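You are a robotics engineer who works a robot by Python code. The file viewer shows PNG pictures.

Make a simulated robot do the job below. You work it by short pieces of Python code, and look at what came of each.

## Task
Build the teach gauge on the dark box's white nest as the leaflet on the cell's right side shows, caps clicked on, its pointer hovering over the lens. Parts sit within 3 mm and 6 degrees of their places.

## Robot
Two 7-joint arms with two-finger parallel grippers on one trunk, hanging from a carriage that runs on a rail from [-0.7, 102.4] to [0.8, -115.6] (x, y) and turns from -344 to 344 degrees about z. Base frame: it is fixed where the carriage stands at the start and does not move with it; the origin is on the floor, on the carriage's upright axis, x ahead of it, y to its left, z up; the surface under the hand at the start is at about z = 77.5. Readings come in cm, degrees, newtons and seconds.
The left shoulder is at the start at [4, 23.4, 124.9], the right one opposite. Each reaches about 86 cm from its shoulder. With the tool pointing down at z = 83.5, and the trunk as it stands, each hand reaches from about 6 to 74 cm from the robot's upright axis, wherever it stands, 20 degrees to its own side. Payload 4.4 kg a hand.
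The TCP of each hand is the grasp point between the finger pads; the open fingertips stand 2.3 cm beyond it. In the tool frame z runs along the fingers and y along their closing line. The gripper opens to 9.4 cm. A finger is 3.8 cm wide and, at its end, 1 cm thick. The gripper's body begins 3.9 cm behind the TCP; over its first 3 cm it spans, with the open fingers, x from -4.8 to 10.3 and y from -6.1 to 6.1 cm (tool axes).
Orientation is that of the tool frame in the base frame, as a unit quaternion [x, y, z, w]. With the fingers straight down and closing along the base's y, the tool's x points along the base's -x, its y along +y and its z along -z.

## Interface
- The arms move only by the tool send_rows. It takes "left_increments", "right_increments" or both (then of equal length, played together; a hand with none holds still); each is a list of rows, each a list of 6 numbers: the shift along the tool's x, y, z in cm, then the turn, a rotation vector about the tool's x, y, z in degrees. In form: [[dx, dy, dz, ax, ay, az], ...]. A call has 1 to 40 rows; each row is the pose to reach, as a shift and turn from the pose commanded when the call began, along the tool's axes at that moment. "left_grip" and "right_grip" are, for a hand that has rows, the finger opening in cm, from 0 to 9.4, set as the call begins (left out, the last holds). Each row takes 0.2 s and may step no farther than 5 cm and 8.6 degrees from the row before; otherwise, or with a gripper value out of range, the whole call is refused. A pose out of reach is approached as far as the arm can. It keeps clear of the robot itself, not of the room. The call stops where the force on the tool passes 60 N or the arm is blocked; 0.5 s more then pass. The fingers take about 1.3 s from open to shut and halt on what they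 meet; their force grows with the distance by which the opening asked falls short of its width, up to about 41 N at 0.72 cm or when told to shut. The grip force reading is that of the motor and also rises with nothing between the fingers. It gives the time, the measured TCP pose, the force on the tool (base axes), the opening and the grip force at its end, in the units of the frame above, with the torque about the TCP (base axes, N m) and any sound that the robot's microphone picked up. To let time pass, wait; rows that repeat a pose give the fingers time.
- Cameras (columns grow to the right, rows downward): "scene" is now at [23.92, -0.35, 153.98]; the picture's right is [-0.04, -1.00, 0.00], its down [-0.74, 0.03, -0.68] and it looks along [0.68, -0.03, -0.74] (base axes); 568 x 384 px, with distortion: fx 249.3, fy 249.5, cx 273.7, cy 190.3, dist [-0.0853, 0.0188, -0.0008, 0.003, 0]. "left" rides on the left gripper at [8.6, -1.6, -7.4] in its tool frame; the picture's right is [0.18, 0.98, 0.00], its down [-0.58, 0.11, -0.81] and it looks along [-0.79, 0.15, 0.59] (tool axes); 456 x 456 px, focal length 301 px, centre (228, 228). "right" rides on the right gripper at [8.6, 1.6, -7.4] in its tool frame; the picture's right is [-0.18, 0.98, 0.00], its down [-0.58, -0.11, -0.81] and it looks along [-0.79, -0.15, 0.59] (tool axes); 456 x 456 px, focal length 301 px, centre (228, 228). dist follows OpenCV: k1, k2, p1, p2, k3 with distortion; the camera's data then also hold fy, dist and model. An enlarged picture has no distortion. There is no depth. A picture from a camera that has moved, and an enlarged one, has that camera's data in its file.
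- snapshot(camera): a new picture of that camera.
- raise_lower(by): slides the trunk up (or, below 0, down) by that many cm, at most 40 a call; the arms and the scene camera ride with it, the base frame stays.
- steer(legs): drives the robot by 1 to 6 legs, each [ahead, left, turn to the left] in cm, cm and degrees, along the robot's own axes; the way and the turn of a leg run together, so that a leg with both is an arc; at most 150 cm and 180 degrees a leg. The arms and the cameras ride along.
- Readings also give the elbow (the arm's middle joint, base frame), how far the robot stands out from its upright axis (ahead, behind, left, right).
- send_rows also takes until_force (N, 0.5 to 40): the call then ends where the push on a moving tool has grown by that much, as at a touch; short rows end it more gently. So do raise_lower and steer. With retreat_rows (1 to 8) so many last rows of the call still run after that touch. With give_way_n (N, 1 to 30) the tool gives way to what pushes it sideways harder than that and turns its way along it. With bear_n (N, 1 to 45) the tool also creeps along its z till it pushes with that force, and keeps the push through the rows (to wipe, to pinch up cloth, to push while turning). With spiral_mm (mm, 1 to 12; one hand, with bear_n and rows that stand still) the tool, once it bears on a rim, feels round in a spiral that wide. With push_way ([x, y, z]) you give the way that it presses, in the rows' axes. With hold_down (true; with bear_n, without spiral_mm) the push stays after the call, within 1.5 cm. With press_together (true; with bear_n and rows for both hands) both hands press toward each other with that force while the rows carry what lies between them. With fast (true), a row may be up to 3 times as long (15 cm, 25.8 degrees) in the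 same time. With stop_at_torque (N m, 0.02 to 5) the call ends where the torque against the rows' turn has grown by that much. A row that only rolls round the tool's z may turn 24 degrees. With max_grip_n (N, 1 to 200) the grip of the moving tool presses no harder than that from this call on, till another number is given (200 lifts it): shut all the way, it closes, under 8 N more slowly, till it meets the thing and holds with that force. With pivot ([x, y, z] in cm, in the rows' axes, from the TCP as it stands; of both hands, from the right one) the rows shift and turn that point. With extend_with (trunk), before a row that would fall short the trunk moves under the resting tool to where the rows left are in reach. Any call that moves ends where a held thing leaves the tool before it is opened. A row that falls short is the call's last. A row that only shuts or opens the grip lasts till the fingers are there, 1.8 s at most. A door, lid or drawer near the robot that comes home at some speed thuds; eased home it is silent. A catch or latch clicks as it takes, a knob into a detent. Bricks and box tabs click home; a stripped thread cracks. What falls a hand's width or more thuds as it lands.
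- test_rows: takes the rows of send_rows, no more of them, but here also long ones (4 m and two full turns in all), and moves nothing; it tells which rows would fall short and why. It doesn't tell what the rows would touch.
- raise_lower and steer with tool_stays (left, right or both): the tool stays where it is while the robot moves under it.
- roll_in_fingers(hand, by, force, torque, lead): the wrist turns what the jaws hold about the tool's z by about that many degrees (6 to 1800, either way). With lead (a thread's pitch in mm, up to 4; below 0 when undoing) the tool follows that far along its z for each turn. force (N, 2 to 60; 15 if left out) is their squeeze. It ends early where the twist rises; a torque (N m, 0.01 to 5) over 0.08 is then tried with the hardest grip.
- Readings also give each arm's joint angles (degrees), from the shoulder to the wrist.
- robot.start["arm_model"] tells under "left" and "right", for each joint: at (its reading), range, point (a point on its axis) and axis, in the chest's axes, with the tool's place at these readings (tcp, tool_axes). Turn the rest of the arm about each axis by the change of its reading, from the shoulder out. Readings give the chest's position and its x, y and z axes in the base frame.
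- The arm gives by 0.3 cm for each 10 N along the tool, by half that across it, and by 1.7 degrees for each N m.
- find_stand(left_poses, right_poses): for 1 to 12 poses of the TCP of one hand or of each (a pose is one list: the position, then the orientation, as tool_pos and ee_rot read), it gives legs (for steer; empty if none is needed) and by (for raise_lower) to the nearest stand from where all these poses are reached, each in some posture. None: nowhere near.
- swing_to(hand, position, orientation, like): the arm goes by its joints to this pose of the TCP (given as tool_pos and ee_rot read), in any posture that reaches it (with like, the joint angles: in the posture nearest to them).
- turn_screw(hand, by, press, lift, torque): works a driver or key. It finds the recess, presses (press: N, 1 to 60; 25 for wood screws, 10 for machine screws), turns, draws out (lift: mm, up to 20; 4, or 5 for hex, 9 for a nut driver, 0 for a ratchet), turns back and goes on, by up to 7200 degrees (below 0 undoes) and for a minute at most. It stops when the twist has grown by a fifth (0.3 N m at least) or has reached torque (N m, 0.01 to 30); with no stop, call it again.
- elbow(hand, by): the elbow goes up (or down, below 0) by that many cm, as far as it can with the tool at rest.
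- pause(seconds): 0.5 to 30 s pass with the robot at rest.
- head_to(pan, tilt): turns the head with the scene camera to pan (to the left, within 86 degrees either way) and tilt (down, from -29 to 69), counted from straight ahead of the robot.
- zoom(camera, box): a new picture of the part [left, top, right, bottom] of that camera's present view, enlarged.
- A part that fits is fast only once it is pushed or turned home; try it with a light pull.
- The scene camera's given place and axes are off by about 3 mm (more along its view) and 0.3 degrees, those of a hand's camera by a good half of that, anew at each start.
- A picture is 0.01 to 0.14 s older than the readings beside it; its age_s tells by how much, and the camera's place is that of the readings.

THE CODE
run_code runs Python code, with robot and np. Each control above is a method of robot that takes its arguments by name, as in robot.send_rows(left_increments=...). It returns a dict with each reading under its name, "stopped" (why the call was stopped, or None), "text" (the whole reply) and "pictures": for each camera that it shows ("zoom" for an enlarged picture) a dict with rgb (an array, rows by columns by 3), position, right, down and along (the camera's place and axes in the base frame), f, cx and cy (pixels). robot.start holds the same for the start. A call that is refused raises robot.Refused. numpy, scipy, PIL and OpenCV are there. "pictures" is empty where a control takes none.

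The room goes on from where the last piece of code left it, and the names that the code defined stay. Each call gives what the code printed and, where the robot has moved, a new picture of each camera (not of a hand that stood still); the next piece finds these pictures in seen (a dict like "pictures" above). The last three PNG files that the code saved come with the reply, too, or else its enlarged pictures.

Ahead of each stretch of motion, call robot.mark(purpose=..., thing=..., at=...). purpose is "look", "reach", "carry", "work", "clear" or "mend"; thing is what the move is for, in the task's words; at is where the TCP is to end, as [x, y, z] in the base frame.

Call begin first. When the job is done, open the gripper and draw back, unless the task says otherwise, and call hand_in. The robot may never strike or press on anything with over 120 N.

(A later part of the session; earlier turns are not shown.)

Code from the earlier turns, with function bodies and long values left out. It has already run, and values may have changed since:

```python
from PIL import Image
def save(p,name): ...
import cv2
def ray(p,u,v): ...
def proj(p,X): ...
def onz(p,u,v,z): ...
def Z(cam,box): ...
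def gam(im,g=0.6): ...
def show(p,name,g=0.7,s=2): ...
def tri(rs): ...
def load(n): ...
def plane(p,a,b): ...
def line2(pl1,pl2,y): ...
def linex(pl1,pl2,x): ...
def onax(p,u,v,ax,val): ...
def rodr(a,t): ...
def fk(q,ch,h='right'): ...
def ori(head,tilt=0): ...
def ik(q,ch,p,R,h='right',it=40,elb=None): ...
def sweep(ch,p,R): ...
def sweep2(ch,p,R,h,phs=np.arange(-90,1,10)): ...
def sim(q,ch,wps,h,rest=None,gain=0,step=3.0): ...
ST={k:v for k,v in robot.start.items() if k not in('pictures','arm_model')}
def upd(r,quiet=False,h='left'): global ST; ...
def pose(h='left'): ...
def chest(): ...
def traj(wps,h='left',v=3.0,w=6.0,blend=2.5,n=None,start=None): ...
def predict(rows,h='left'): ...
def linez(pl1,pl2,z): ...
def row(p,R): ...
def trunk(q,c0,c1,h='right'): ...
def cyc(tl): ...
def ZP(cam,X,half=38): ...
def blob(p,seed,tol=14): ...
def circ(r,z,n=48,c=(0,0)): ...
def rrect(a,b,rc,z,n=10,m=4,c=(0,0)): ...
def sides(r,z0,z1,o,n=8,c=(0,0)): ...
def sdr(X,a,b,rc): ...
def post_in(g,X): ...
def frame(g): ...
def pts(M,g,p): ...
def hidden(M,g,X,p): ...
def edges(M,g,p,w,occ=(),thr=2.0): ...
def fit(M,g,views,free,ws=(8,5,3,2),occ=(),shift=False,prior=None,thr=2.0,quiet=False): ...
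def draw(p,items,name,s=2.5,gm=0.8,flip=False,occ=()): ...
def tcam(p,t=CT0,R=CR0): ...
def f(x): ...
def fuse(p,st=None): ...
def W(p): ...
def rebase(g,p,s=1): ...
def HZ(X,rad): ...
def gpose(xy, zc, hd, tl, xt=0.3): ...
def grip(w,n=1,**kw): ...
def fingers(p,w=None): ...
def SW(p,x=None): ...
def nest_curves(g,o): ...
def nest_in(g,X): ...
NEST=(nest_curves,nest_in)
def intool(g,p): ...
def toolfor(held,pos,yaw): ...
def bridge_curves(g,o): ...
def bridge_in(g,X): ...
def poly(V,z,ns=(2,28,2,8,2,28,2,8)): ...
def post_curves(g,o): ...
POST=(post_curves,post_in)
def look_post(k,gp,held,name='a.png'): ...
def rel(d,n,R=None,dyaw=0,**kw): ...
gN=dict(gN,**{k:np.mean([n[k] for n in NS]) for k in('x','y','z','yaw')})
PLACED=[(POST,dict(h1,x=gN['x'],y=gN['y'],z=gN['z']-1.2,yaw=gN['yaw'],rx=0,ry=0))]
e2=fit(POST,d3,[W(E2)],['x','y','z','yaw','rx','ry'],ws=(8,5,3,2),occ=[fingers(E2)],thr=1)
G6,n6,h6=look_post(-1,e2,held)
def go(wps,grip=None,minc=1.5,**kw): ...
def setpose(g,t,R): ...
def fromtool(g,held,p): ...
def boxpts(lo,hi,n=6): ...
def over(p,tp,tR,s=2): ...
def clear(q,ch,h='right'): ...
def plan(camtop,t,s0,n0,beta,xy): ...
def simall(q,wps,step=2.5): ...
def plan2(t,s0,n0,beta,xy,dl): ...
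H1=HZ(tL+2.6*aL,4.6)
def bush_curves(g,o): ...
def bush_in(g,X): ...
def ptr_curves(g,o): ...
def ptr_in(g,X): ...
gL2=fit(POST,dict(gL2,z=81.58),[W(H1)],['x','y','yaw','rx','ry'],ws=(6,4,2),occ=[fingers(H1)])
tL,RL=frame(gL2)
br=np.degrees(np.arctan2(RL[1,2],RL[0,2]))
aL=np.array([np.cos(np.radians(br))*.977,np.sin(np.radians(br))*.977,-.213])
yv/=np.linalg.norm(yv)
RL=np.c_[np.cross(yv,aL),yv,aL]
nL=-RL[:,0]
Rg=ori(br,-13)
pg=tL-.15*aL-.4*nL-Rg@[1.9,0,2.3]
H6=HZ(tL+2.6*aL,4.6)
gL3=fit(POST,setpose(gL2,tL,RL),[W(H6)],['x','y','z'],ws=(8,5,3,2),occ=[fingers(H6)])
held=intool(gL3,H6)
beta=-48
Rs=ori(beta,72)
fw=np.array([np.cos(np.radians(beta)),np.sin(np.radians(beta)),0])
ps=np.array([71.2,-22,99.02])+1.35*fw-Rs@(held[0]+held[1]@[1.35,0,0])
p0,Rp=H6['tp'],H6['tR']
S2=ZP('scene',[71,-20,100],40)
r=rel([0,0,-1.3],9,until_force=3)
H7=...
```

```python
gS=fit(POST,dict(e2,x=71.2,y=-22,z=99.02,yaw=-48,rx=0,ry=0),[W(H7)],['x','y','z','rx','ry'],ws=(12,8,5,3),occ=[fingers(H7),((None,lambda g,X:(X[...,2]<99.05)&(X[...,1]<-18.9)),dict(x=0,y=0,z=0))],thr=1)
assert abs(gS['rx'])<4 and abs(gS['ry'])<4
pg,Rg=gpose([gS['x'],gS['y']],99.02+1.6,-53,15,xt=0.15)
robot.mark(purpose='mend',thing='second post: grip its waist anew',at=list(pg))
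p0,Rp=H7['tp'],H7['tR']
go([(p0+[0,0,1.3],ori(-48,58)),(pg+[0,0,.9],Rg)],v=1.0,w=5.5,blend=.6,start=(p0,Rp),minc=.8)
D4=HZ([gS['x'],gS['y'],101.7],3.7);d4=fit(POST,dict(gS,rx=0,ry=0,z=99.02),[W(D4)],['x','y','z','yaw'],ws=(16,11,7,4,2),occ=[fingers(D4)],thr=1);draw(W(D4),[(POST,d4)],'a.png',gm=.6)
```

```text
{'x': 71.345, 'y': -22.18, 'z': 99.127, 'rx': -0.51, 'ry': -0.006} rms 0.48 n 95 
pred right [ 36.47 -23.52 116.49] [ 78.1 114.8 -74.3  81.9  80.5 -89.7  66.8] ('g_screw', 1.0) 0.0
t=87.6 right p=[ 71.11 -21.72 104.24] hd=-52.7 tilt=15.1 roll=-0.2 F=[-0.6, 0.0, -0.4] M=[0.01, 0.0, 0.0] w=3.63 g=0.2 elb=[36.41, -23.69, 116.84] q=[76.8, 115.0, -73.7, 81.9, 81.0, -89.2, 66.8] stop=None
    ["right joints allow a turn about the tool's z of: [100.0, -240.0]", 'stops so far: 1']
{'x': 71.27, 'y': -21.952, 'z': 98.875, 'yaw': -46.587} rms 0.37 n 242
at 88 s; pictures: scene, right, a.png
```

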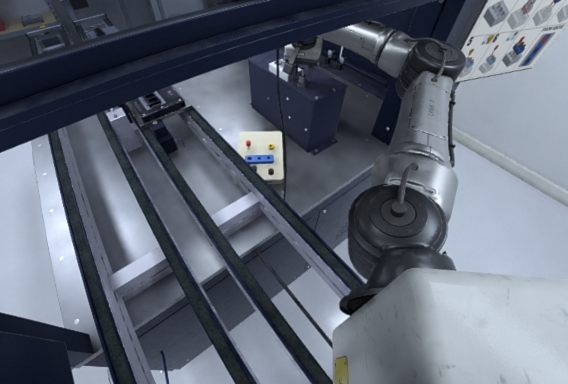

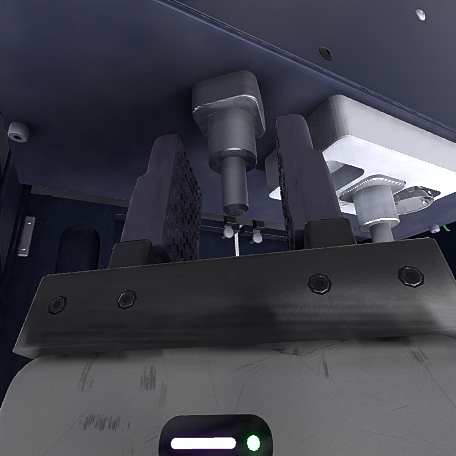

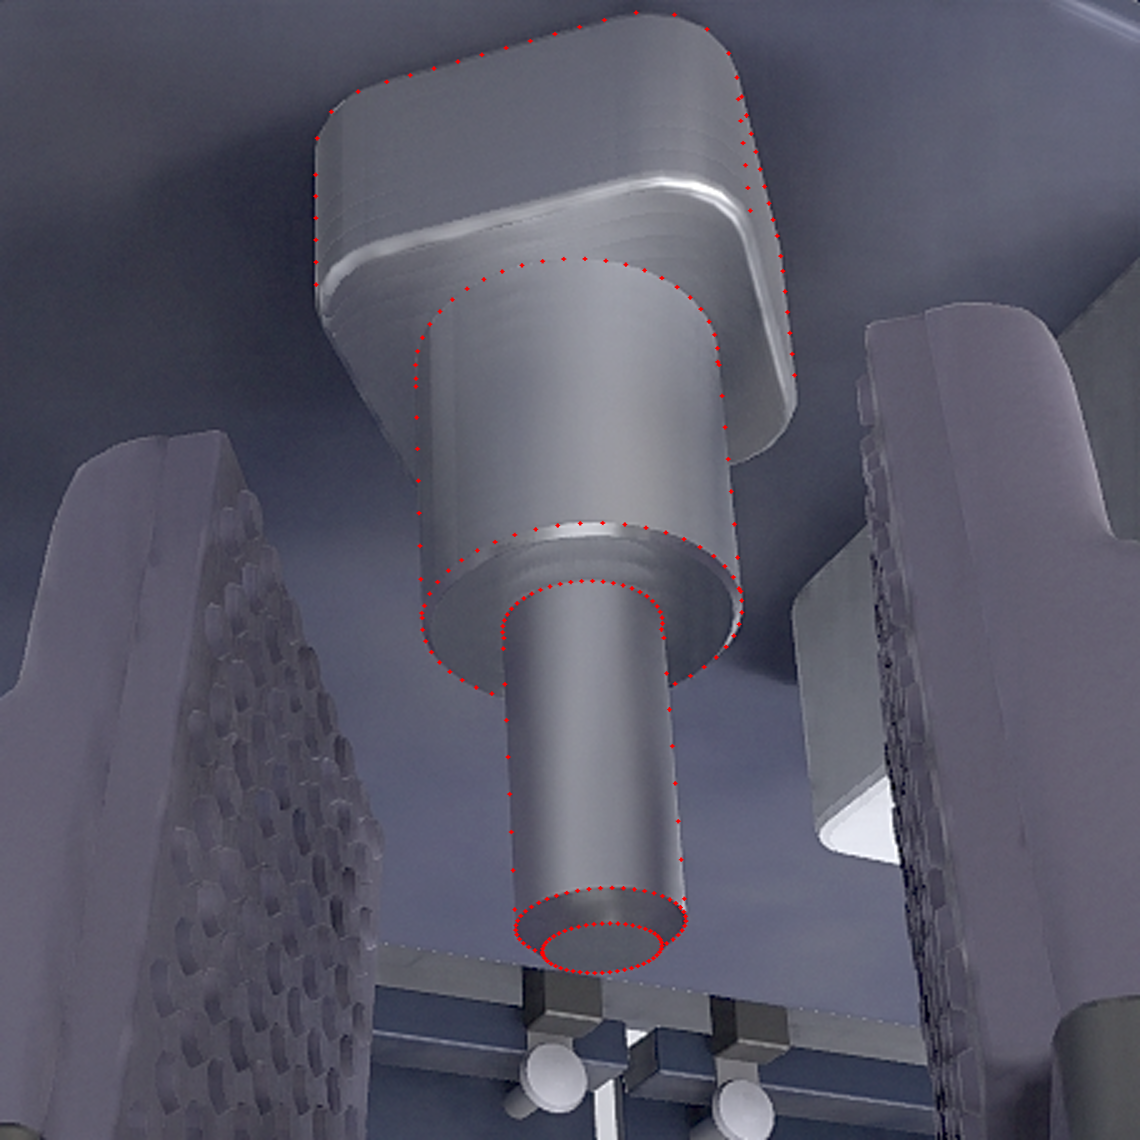

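```python
pg,Rg=gpose([d4['x'],d4['y']],d4['z']+1.55,-53,15,xt=0.25)
go([(pg,Rg)],v=.8,start=(D4['tp'],D4['tR']),minc=.8)
grip(0)
E3=HZ([d4['x'],d4['y'],101.6],3.7);e3=fit(POST,d4,[W(E3)],['x','y','z','yaw','rx','ry'],ws=(8,5,3,2),occ=[fingers(E3)],thr=1)
held=intool(e3,E3);print(held[0])
assert abs(e3['rx'])<1.5 and abs(e3['ry'])<1.5 and 1.7<ST['right_width']<2.05
pt,Rt=toolfor(held,frame(gN)[0]+frame(gN)[1]@[-3.25,0,.6],gN['yaw'])
robot.mark(purpose='carry',thing='second post into the near pocket of the nest',at=list(pt-[0,0,1.8]))
p0,Rp=E3['tp'],E3['tR']
go([(p0+[0,0,3.8],ori(-42,15)),(pt+[-.8,0,.8],Rt),(pt,Rt)],v=1.1,blend=.7,start=(p0,Rp))
G7,n7,h7=look_post(-1,e3,held)
```

```text
pred right [ 36.32 -23.56 116.66] [ 77.1 115.1 -75.7  82.7  81.2 -87.6  67.6] ('bar', 3.4) 0.0
t=88.5 right p=[ 71.07 -21.77 103.04] hd=-52.7 tilt=15.1 roll=-0.2 F=[-0.4, 0.1, 0.8] M=[-0.05, 0.02, 0.0] w=3.63 g=0.0 elb=[36.23, -23.44, 116.3] q=[78.7, 115.1, -76.5, 82.7, 80.3, -88.3, 67.4] stop=None
    ["right joints allow a turn about the tool's z of: [100.0, -240.0]", 'stops so far: 1']
t=90.4 right p=[ 71.06 -21.78 103.04] hd=-52.9 tilt=15.0 roll=0.4 F=[-0.3, 0.1, -0.8] M=[0.04, 0.03, -0.01] w=1.84 g=24.1 elb=[36.14, -23.38, 116.3] q=[78.9, 115.3, -76.6, 82.8, 80.5, -87.9, 67.4] stop=None
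    ['left_mean force: [-0.16, -0.26, 0.24]', 'right_mean force: [-0.05, -0.16, -0.32]', "right joints allow a turn about the tool's z of: [100.0, -240.0]", 'stops so far: 1']
{'x': 71.315, 'y': -22.066, 'z': 98.855, 'yaw': -47.049, 'rx': -0.157, 'ry': -0.143} rms 0.36 n 191 
[ 0.72 -0.01  4.18]
pred right [ 40.64 -21.11 115.53] [ 79.9 107.1 -69.2  63.9  85.8 -86.6   8.9] ('bar', 2.2) 0.0
t=93.7 right p=[ 76.78 -22.43 106.11] hd=-5.7 tilt=14.4 roll=0.0 F=[-0.6, -0.3, -0.2] M=[0.05, 0.01, -0.01] w=1.84 g=25.0 elb=[40.87, -20.92, 115.98] q=[78.3, 107.4, -68.6, 64.3, 86.3, -86.4, 9.3] stop=None
    ["right joints allow a turn about the tool's z of: [160.0, -180.0]", 'stops so far: 1']
{'x': 80.618, 'y': -22.441, 'z': 101.165, 'yaw': 0.446} rms 0.30 n 89 
post - pocket [-0.26  0.05  0.76] -0.23659862532343315 -0.27806065517266404 0.28901607362175796
at 94 s; pictures: scene, right, a.png
```

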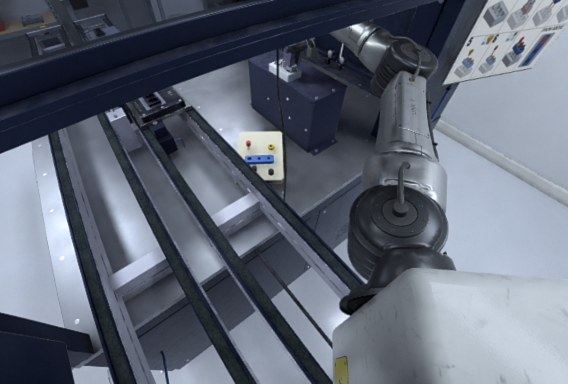

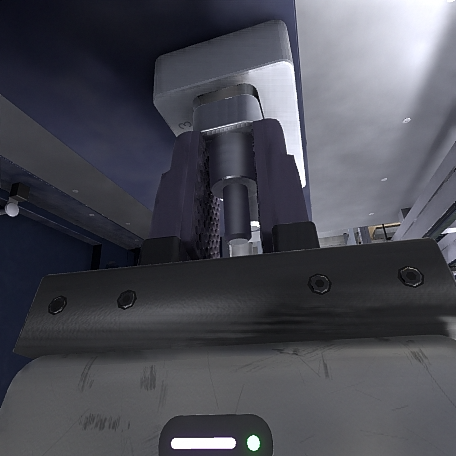

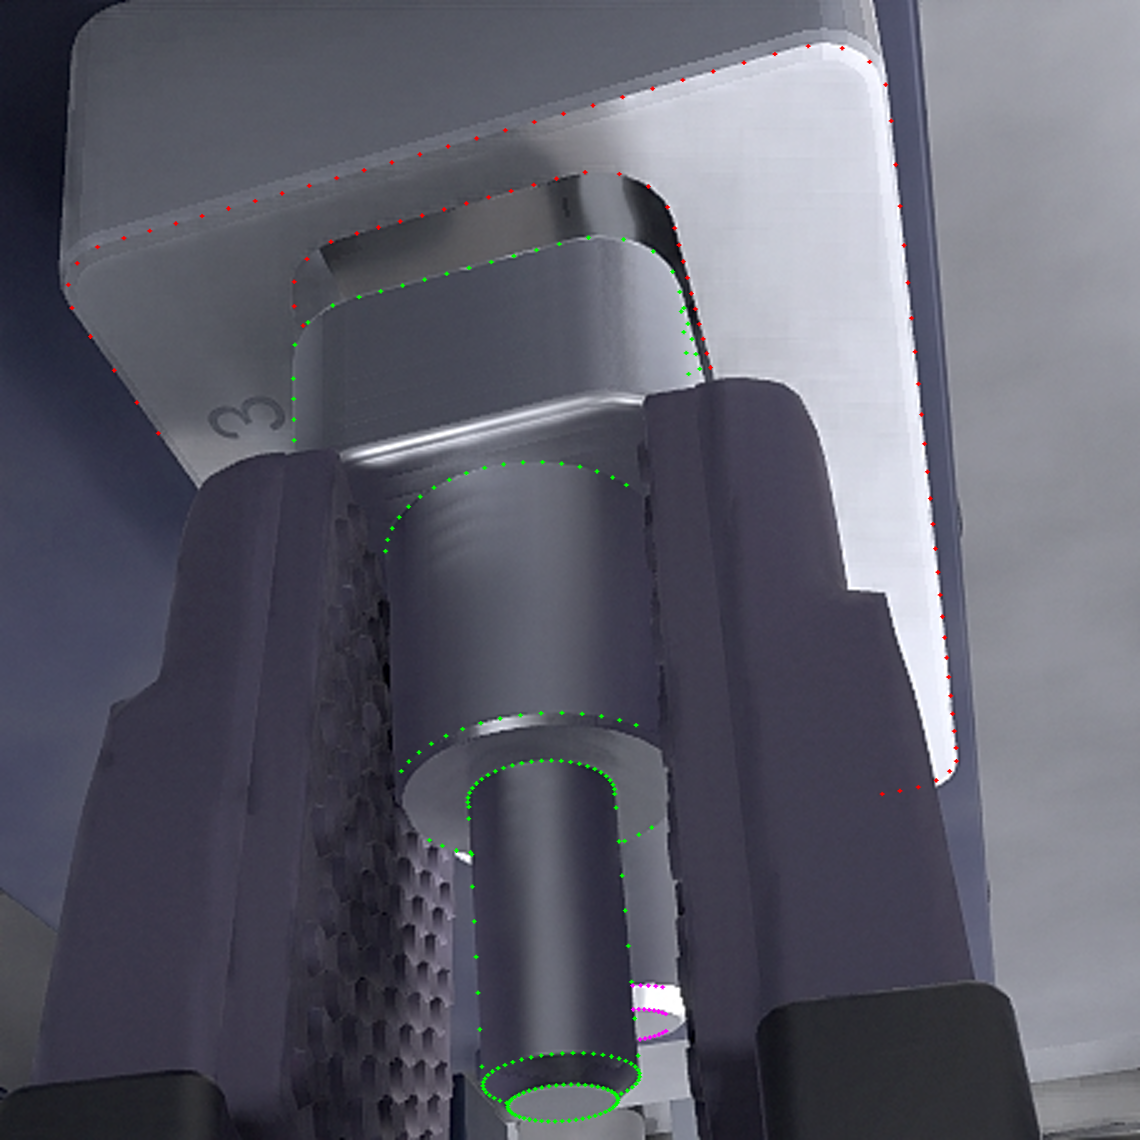

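```python
def nest2_curves(g,o):
    c=[rrect(g['pa'],g['pa'],g['pr'],0.0,n=20,m=10,c=(k*g['pitch'],0)) for k in g.get('ks',(-1,0,1))]
    if g.get('out',1):
        c+=[sides(g['R2'],-2.0,-.4,o,14,np.array([sx*(g['L2']-g['R2']),sy*(g['B2']-g['R2'])])) for sx,sy in((-1,-1),)]
        xs=np.linspace(-4.4,4.4,30)
        c+=[(np.c_[xs,0*xs+g['yl'],0*xs-.15],np.tile([1.,0,0],(30,1))),(np.c_[xs,0*xs-g['yr'],0*xs-.1],np.tile([1.,0,0],(30,1)))]
    return c
NEST2=(nest2_curves,nest_in)
def fingers(p,w=None):
    w=ST['right_width'] if w is None else w
    def ins(g,X):
        Y=(X-p['tp'])@p['tR'];ay=np.abs(Y[...,1]);return ((np.abs(Y[...,0])<1.95)&(Y[...,2]<2.36)&(ay>w/2-.03)&(ay<w/2+np.where(Y[...,2]>.4,1.1,1.35))))|((Y[...,2]<-3.85)&(np.abs(Y[...,0])<2.7))
    return ((None,ins),dict(x=0,y=0,z=0))
def hidden(M,g,X,p):
    t,R=frame(g);d=np.array(p['position'])-X;L=np.linalg.norm(d,axis=1)[:,None];d/=L
    s=np.minimum(np.r_[np.arange(.04,1,.03),np.arange(1,16,.08)][None,:],L-1);Q=X[:,None]+s[...,None]*d[:,None];return M[1](g,(Q-t)@R).any(1)
g0=dict(n6,R2=.62,L2=5.22,B2=3.08,yl=3.06,yr=3.06)
oc6=[fingers(G6,0.0)]+PLACED
a6=fit(NEST2,dict(g0,out=0,ks=(-1,0)),[W(G6)],['x','y','z','yaw'],ws=(4,3,2),occ=oc6)
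a6=fit(NEST2,dict(a6,out=1),[W(G6)],['B2','yl','yr'],ws=(4,3,2),occ=oc6)
a7=fit(NEST2,dict(a6,**{k:n7[k] for k in('x','y','z','yaw')}),[W(G7)],['x','y','z','yaw'],ws=(4,3,2),occ=[fingers(G7),(POST,h7)]+PLACED)
G8=HZ(frame(h7)[0]+[0,0,2.7],3.7);h8=fit(POST,h7,[W(G8)],['x','y','z','yaw','rx','ry'],ws=(3,2),occ=[fingers(G8)],thr=1)
t,R=frame(a7);print('post-pocket',frame(h8)[0]-t-R@[-3.25,0,0])
draw(W(G7),[(NEST2,a7),(POST,h8)],'a.png',occ=[fingers(G7)])
S3=ZP('scene',[79,-22.5,103],32);oc=[fingers(G7),(POST,h8)]+PLACED
sn=fit(NEST,dict(gN,z=a7['z']),[SW(S3)],['x','y'],ws=(4,3,2),occ=oc);sp=fit(POST,h8,[SW(S3)],['x','y'],ws=(4,3,2),occ=[fingers(G7)],thr=1);print('scene',sp['x']-sn['x']+3.25,sp['y']-sn['y']+.025)
draw(SW(S3),[(NEST,sn),(POST,sp)],'b.png',occ=oc,s=3)
```

```text
Traceback (most recent call last):
  File "code74", line 12
    Y=(X-p['tp'])@p['tR'];ay=np.abs(Y[...,1]);return ((np.abs(Y[...,0])<1.95)&(Y[...,2]<2.36)&(ay>w/2-.03)&(ay<w/2+np.where(Y[...,2]>.4,1.1,1.35))))|((Y[...,2]<-3.85)&(np.abs(Y[...,0])<2.7))
                                                                                                                                                   ^
SyntaxError: unmatched ')'
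at 94 s; pictures: none, as the robot has not moved
```

```python
def nest2_curves(g,o):
    c=[rrect(g['pa'],g['pa'],g['pr'],0.0,n=20,m=10,c=(k*g['pitch'],0)) for k in g.get('ks',(-1,0,1))]
    if g.get('out',1):
        c+=[sides(g['R2'],-2.0,-.4,o,14,np.array([sx*(g['L2']-g['R2']),sy*(g['B2']-g['R2'])])) for sx,sy in((-1,-1),)]
        xs=np.linspace(-4.4,4.4,30)
        c+=[(np.c_[xs,0*xs+g['yl'],0*xs-.15],np.tile([1.,0,0],(30,1))),(np.c_[xs,0*xs-g['yr'],0*xs-.04],np.tile([1.,0,0],(30,1)))]
    return c
NEST2=(nest2_curves,nest_in)
def fingers(p,w=None):
    w=ST['right_width'] if w is None else w
    def ins(g,X):
        Y=(X-p['tp'])@p['tR'];ay=np.abs(Y[...,1]);th=np.where(Y[...,2]>.4,1.1,1.35)
        return ((np.abs(Y[...,0])<1.95)&(Y[...,2]<2.36)&(ay>w/2-.03)&(ay<w/2+th))|((Y[...,2]<-3.85)&(np.abs(Y[...,0])<2.7))
    return ((None,ins),dict(x=0,y=0,z=0))
def hidden(M,g,X,p):
    t,R=frame(g);d=np.array(p['position'])-X;L=np.linalg.norm(d,axis=1)[:,None];d/=L
    s=np.minimum(np.r_[np.arange(.04,1,.03),np.arange(1,16,.08)][None,:],L-1);Q=X[:,None]+s[...,None]*d[:,None];return M[1](g,(Q-t)@R).any(1)
g0=dict(n6,R2=.62,L2=5.22,B2=3.08,yl=3.06,yr=3.0)
oc6=[fingers(G6,0.0)]+PLACED
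a6=fit(NEST2,dict(g0,out=0,ks=(-1,0)),[W(G6)],['x','y','z','yaw'],ws=(4,3,2),occ=oc6)
a6=fit(NEST2,dict(a6,out=1),[W(G6)],['B2','yl','yr'],ws=(4,3,2),occ=oc6)
a7=fit(NEST2,dict(a6,**{k:n7[k] for k in('x','y','z','yaw')}),[W(G7)],['x','y','z','yaw'],ws=(4,3,2),occ=[fingers(G7),(POST,h7)]+PLACED)
G8=HZ(frame(h7)[0]+[0,0,2.7],3.7);h8=fit(POST,h7,[W(G8)],['x','y','z','yaw','rx','ry'],ws=(3,2),occ=[fingers(G8)],thr=1)
t,R=frame(a7);print('post-pocket',frame(h8)[0]-t-R@[-3.25,0,0])
draw(W(G7),[(NEST2,a7),(POST,h8)],'a.png',occ=[fingers(G7)])
S3=ZP('scene',[79,-22.5,103],32);oc=[fingers(G7),(POST,h8)]+PLACED
sn=fit(NEST,dict(gN,z=a7['z']),[SW(S3)],['x','y'],ws=(4,3,2),occ=oc);sp=fit(POST,h8,[SW(S3)],['x','y'],ws=(4,3,2),occ=[fingers(G7)],thr=1);print('scene',sp['x']-sn['x']+3.25,sp['y']-sn['y']+.025)
draw(SW(S3),[(NEST,sn),(POST,sp)],'b.png',occ=[fingers(G7)],s=3)
```

```text
{'x': 80.513, 'y': -22.461, 'z': 101.312, 'yaw': 0.548} rms 0.21 n 130 
{'B2': 3.05, 'yl': 3.049, 'yr': 2.973} rms 0.25 n 185 
{'x': 80.522, 'y': -22.451, 'z': 101.276, 'yaw': 0.13} rms 0.44 n 104 
{'x': 77.107, 'y': -22.409, 'z': 101.91, 'yaw': 1.149, 'rx': -0.107, 'ry': 0.61} rms 0.34 n 188 
post-pocket [-0.17  0.05  0.63]
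{'x': 80.841, 'y': -22.793} rms 0.57 n 115 
{'x': 77.375, 'y': -22.738} rms 0.36 n 53 
scene -0.2151864817166853 0.07959100447871278
at 94 s; pictures: a.png, b.png
```

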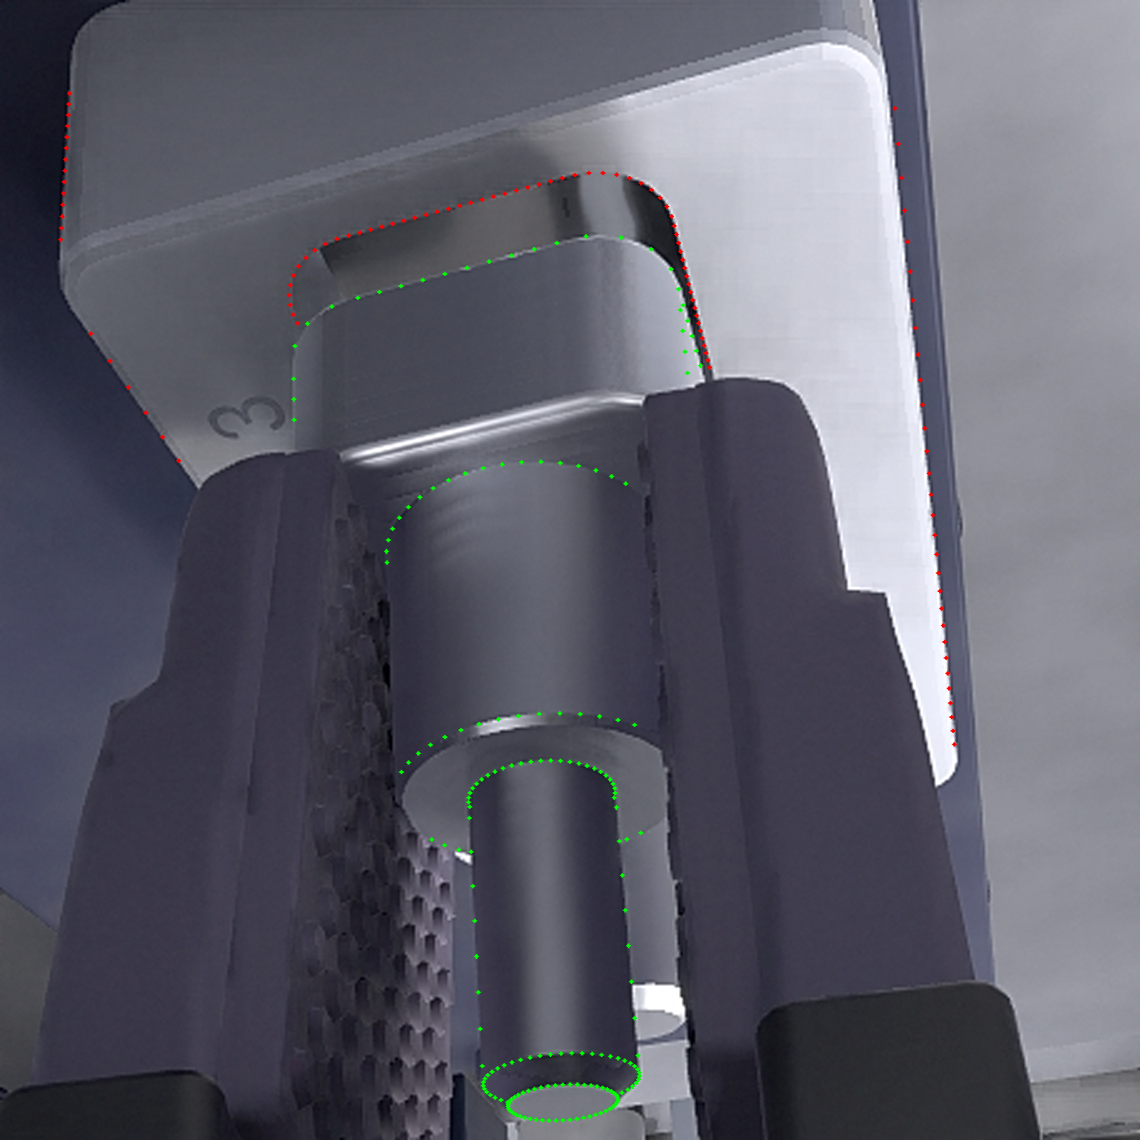

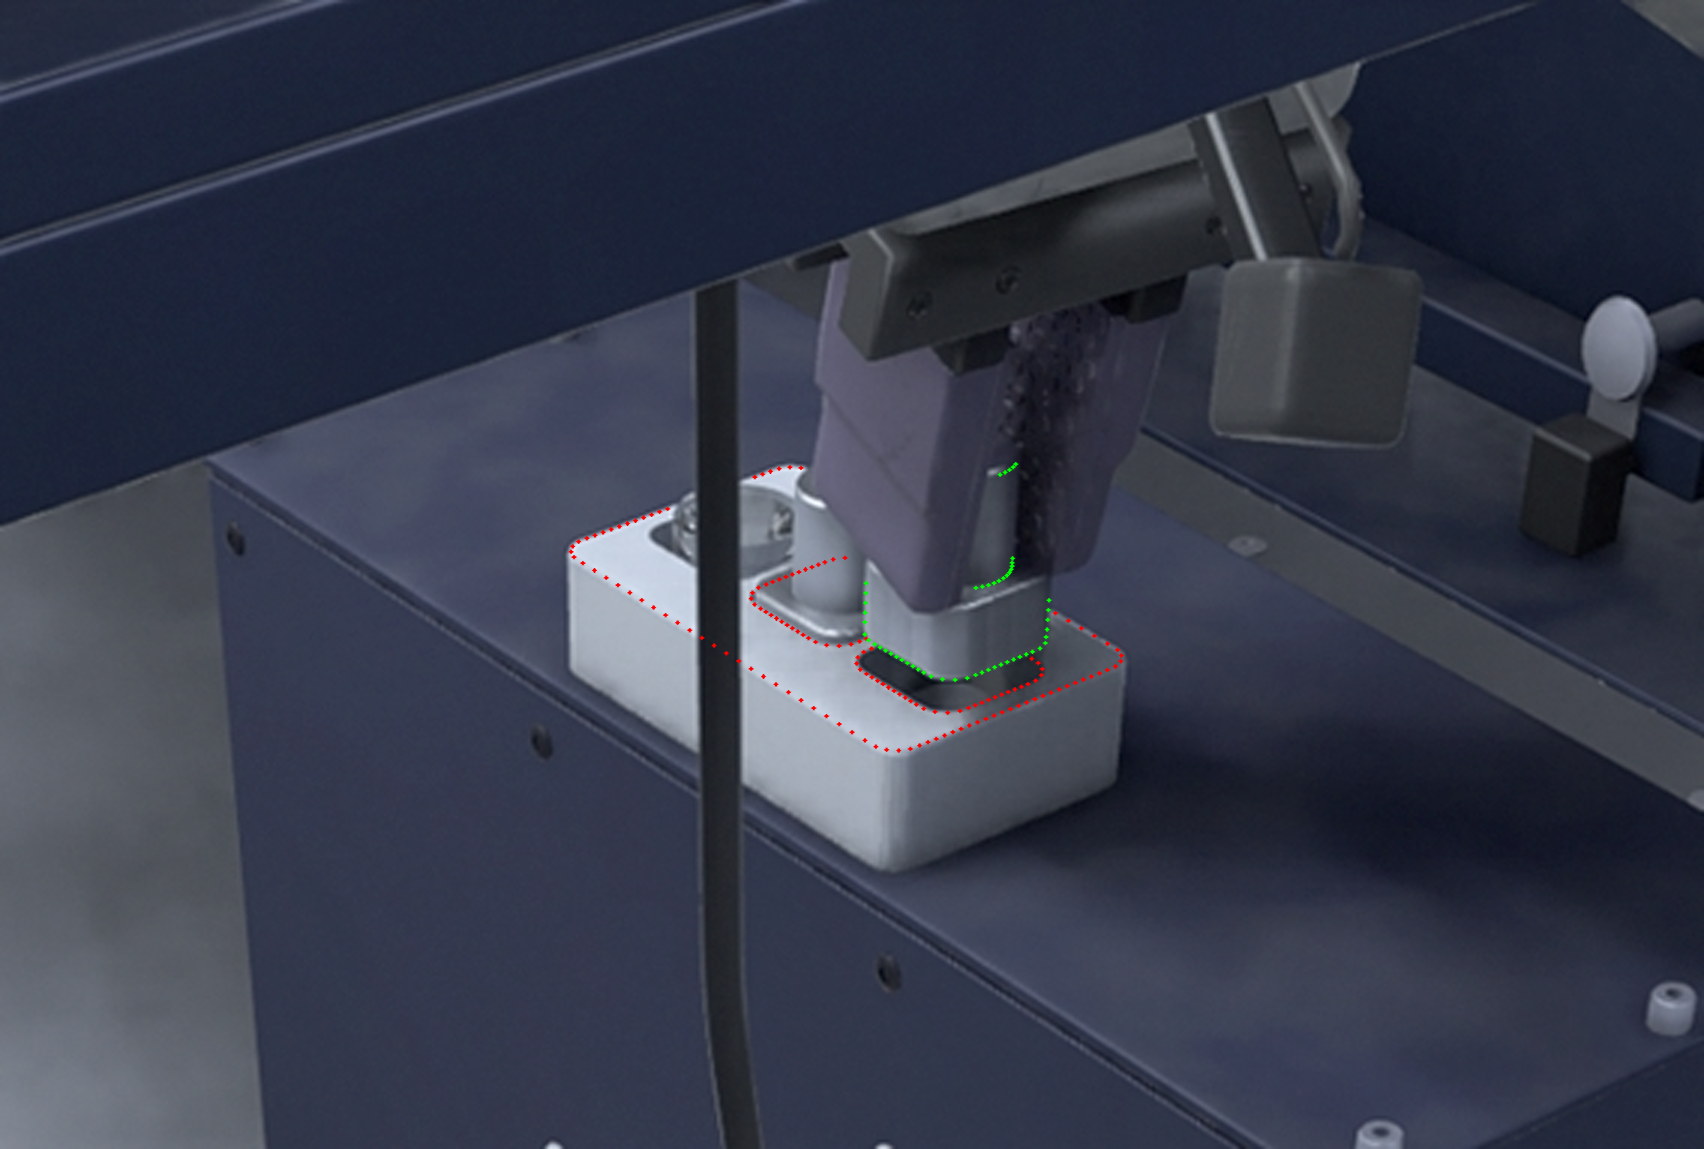

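```python
held=intool(h8,G8)
rel([0.19,-0.055,-2.05],11,dyaw=-.6,until_force=5)
G9=HZ(frame(gN)[0]+[-1,0,.5],5);h9=fromtool(h8,held,G9)
a9=fit(NEST2,a7,[W(G9)],['x','y','z','yaw'],ws=(6,4,3,2),occ=[fingers(G9),(POST,h9)]+PLACED);t,R=frame(a9);print('post-pocket',frame(h9)[0]-t-R@[-3.25,0,0])
draw(W(G9),[(NEST2,a9),(POST,h9)],'a.png',occ=[fingers(G9)])
```

```text
t=95.5 right p=[ 77.03 -22.46 105.38] hd=-6.1 tilt=14.5 roll=0.1 F=[0.1, 1.1, 0.4] M=[0.01, 0.03, 0.02] w=1.84 g=24.8 elb=[40.63, -21.17, 115.79] q=[78.3, 107.3, -69.9, 64.0, 86.8, -85.2, 9.8] stop=stopped in row 6 (right hand): the force on the tool changed by as much as was asked; the commanded pose now lies on the row's line, as far along as the tool got
    ["right joints allow a turn about the tool's z of: [160.0, -180.0]", 'stops so far: 1', "stopped in row 6 (right hand): the force on the tool changed by as much as was asked; the commanded pose now lies on the row's line, as far along as the tool got"]
{'x': 80.635, 'y': -22.522, 'z': 101.263, 'yaw': 0.581} rms 0.32 n 100 
post-pocket [-0.06  0.02 -0.08]
at 96 s; pictures: scene, right, a.png
```

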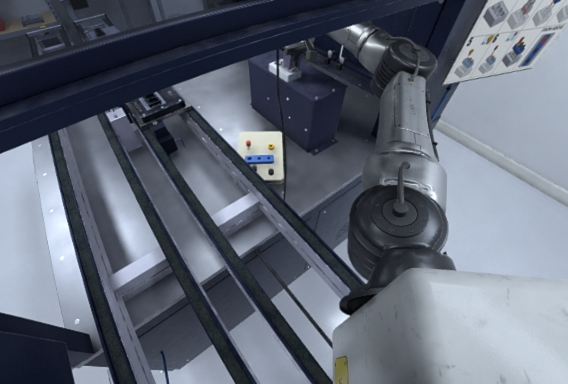

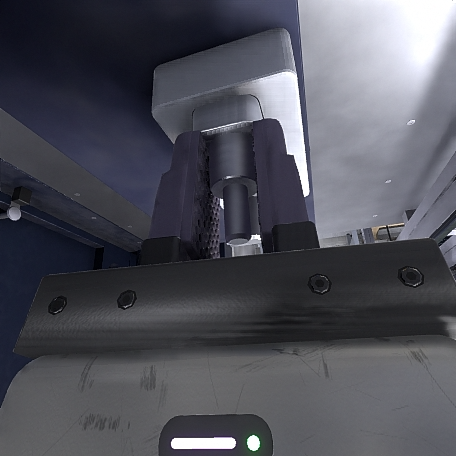

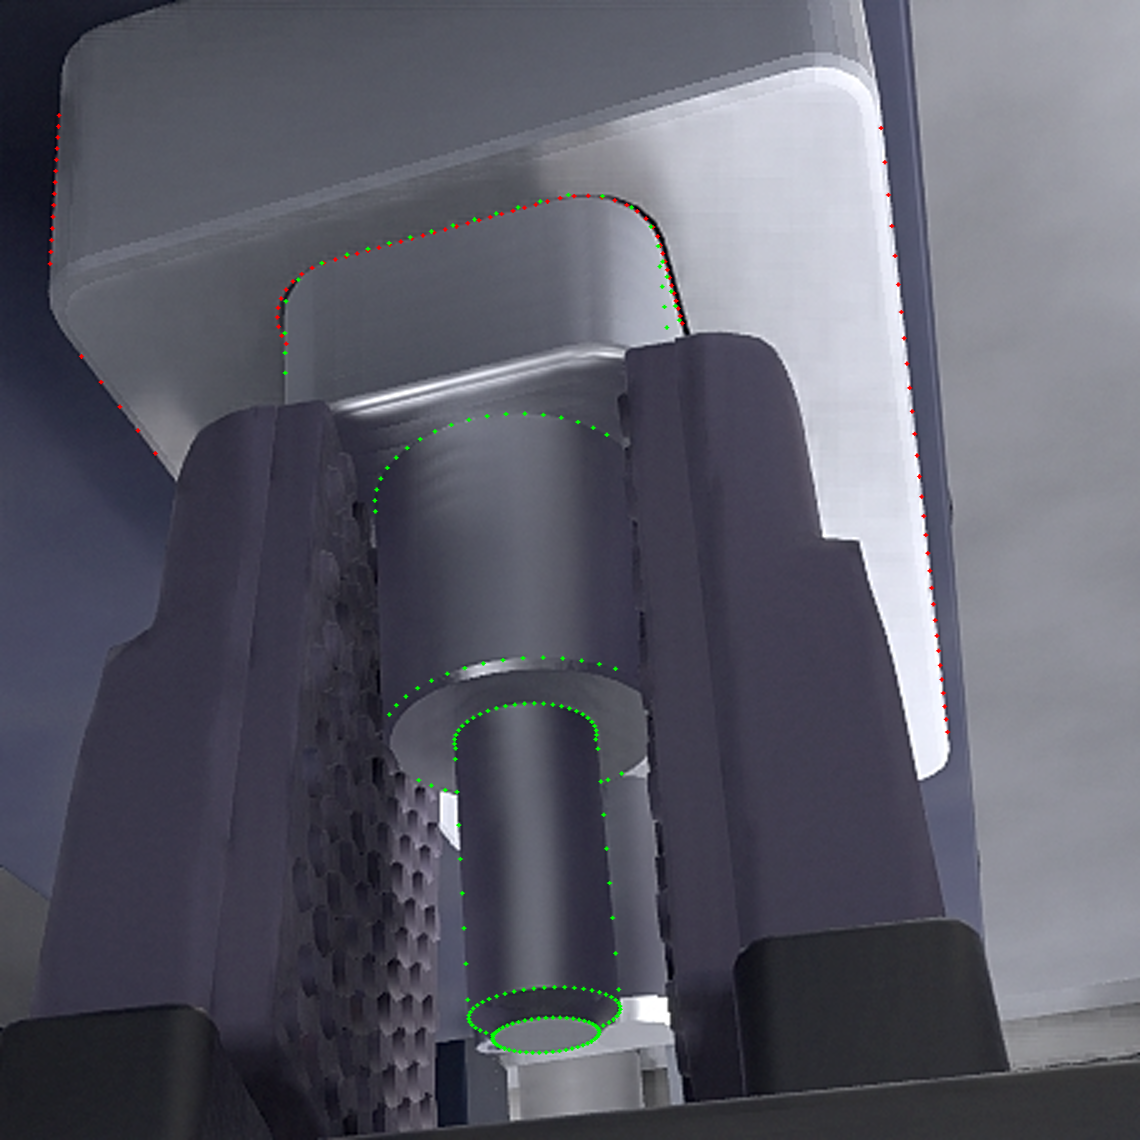

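```python
def rel2(ds,**kw):
    R=pose('right')[1]
    return upd(robot.send_rows(right_increments=[np.r_[R.T@np.array(d,float),0,0,0].tolist() for d in ds],**kw),h='right')
rel2([[.07,-.01,.03],[.07,-.01,-.05]]+[[.07,-.01,-z] for z in np.linspace(.2,1.4,7)],until_force=5)
G9=HZ(frame(gN)[0]+[-1,0,.5],5);h9=fromtool(h8,held,G9)
a9=fit(NEST2,a9,[W(G9)],['x','y','z','yaw'],ws=(6,4,3,2),occ=[fingers(G9),(POST,h9)]+PLACED);t,R=frame(a9);print('post-pocket',frame(h9)[0]-t-R@[-3.25,0,0])
draw(W(G9),[(NEST2,a9),(POST,h9)],'a.png',occ=[fingers(G9)])
```

```text
t=96.9 right p=[ 77.13 -22.51 105.34] hd=-6.1 tilt=14.5 roll=0.1 F=[-0.2, 0.2, -0.1] M=[0.01, 0.03, -0.01] w=1.84 g=24.7 elb=[40.85, -20.97, 115.6] q=[78.1, 107.1, -69.7, 63.6, 86.7, -85.3, 9.6] stop=stopped in row 4 (right hand): the force on the tool changed by as much as was asked; the commanded pose now lies on the row's line, as far along as the tool got
    ["right joints allow a turn about the tool's z of: [160.0, -180.0]", 'stops so far: 1', "stopped in row 4 (right hand): the force on the tool changed by as much as was asked; the commanded pose now lies on the row's line, as far along as the tool got"]
{'x': 80.716, 'y': -22.459, 'z': 101.278, 'yaw': 0.541} rms 0.53 n 100 
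post-pocket [-0.04  0.   -0.07]
at 97 s; pictures: scene, a.png
```

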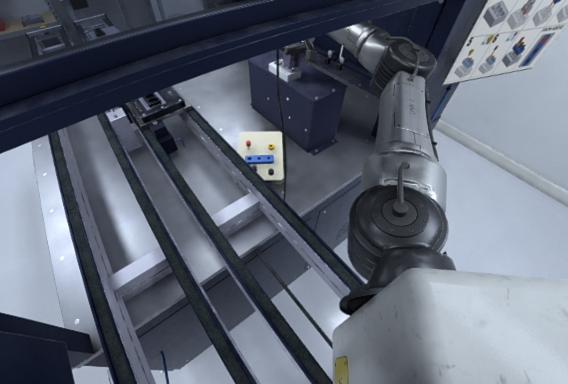

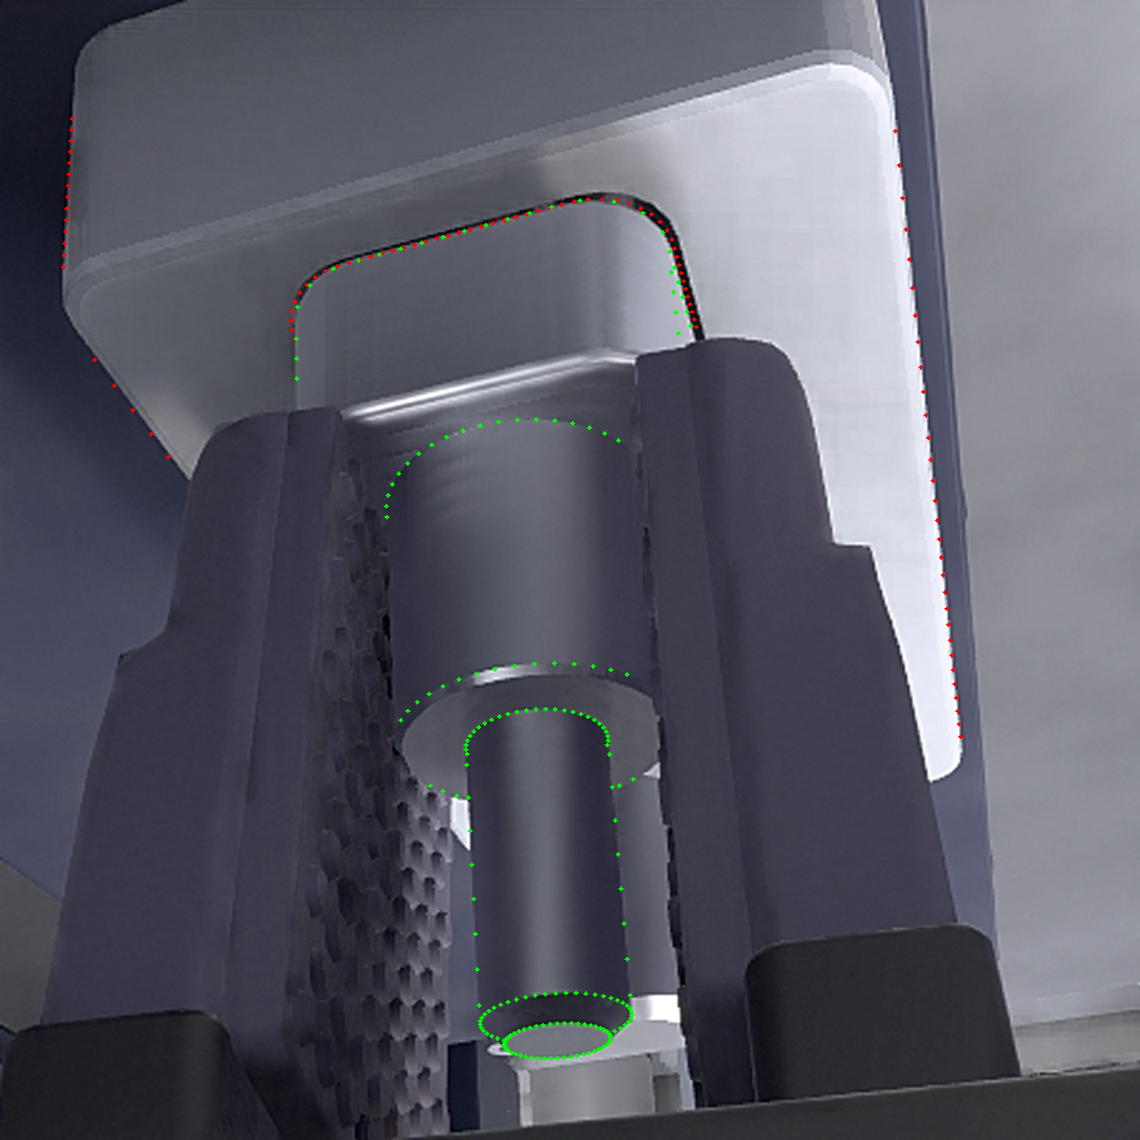

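```python
K1=HZ(frame(h9)[0]+[-.7,0,.3],1.9);show(K1,'a.png',.7,2.8)
S4=ZP('scene',[78,-22.5,102],32);c=proj(SW(S4),[77.5,-22.8,101.8])[0].astype(int)
Image.fromarray(cv2.resize(gam(S4['rgb'][c[1]-60:c[1]+60,c[0]-80:c[0]+80],.7),None,fx=8,fy=8,interpolation=cv2.INTER_CUBIC)).save('b.png')
K2=HZ(frame(h9)[0]+[0,0,2.7],3.7);h10=fit(POST,h9,[W(K2)],['x','y','z','yaw','rx','ry'],ws=(3,2),occ=[fingers(K2)],thr=1);print(h9)
```

```text
{'x': 77.415, 'y': -22.486, 'z': 101.214, 'yaw': -0.072, 'rx': -0.076, 'ry': 0.466} rms 0.37 n 187 
{'x': np.float64(77.42279528749837), 'y': np.float64(-22.486095509014035), 'z': np.float64(101.20622638333121), 'yaw': np.float64(0.6425155875562316), 'a': 1.402, 'cb': 0.0, 'rc': 0.61, 'h1': 1.4, 'r2': 1.0, 'h2': 3.4, 'r3': 0.5, 'h3': 5.45, 'r4': 0.35, 'h4': 5.6, 'rx': np.float64(-0.058719148663310475), 'ry': np.float64(0.5830460026200726), 'zb': 0.058}
at 97 s; pictures: a.png, b.png
```

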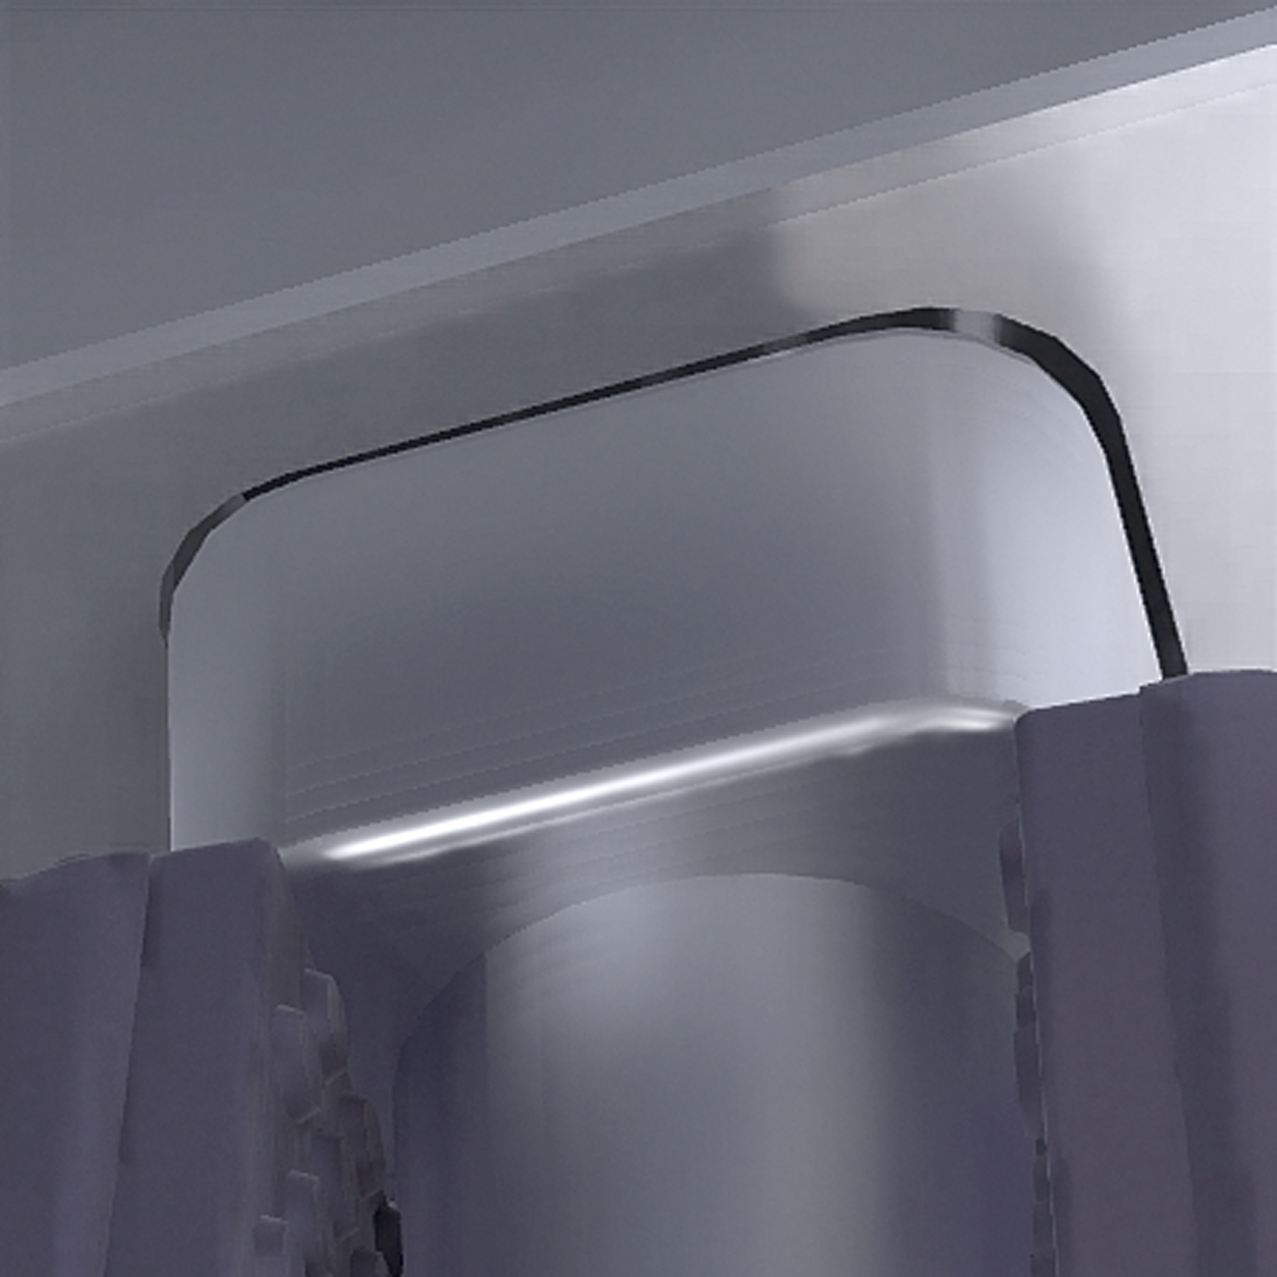

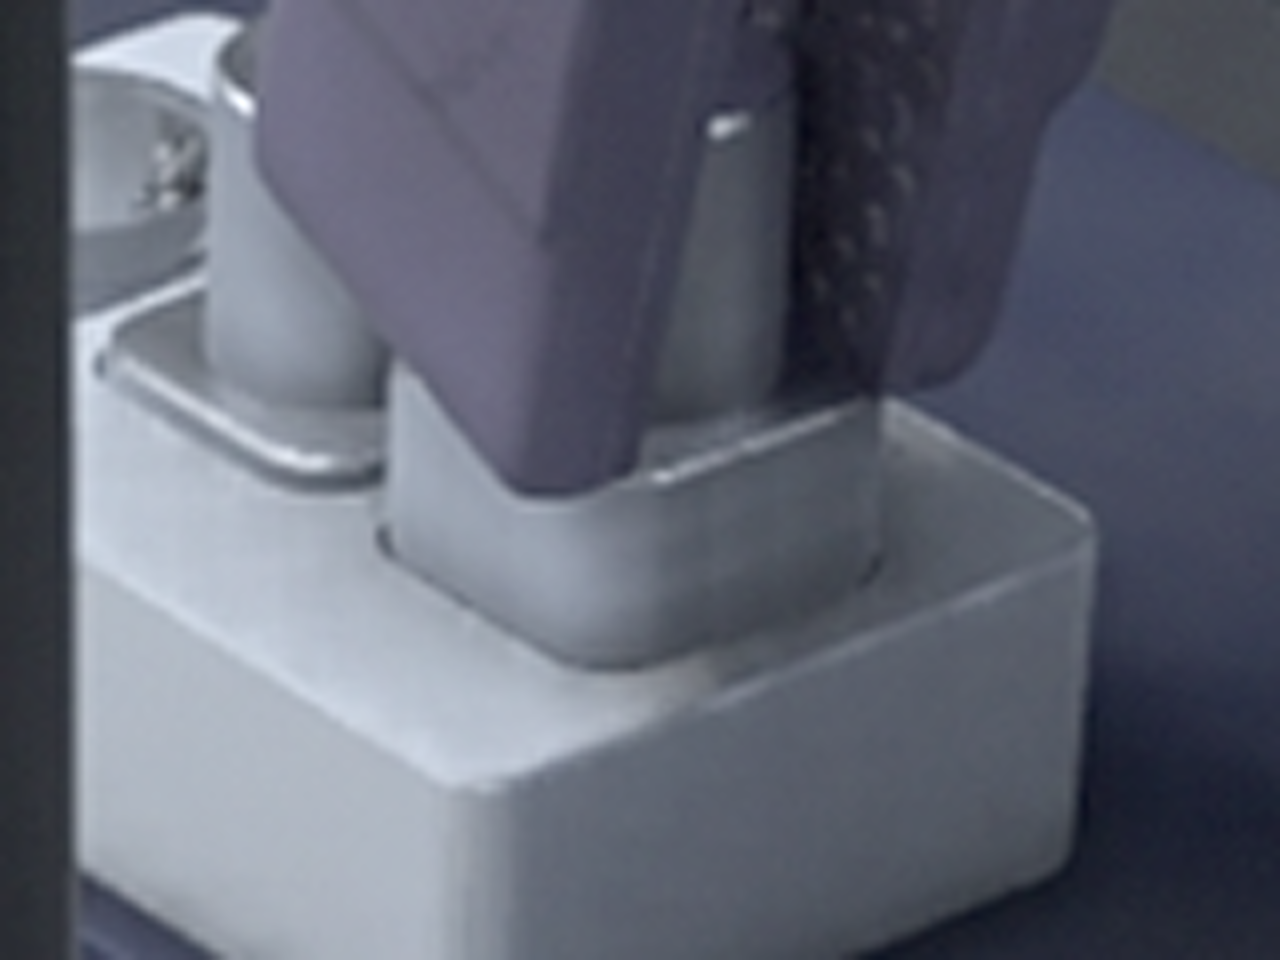

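```python
rel2([[.055,.018,.03],[.055,.018,-.05]]+[[.055,.018,-z] for z in np.linspace(.2,1.45,7)],until_force=5)
G9=HZ(frame(gN)[0]+[-1,0,.5],5);h9=fromtool(h8,held,G9)
a9=fit(NEST2,a9,[W(G9)],['x','y','z','yaw'],ws=(6,4,3,2),occ=[fingers(G9),(POST,h9)]+PLACED);t,R=frame(a9);print('post-pocket',frame(h9)[0]-t-R@[-3.25,0,0])
draw(W(G9),[(NEST2,a9),(POST,h9)],'a.png',occ=[fingers(G9)],s=2)
```

```text
t=98.3 right p=[ 77.1  -22.47 105.55] hd=-6.1 tilt=14.5 roll=0.1 F=[-0.6, -0.1, -0.6] M=[0.03, 0.03, 0.02] w=1.84 g=24.5 elb=[40.82, -20.98, 115.89] q=[78.0, 106.9, -69.5, 63.4, 86.7, -85.3, 9.5] stop=stopped in row 4 (right hand): the force on the tool changed by as much as was asked; the commanded pose now lies on the row's line, as far along as the tool got
    ["right joints allow a turn about the tool's z of: [160.0, -180.0]", 'stops so far: 1', "stopped in row 4 (right hand): the force on the tool changed by as much as was asked; the commanded pose now lies on the row's line, as far along as the tool got"]
{'x': 80.701, 'y': -22.457, 'z': 101.361, 'yaw': 0.163} rms 0.39 n 101 
post-pocket [ 0.01 -0.03 -0.05]
at 98 s; pictures: scene, a.png
```

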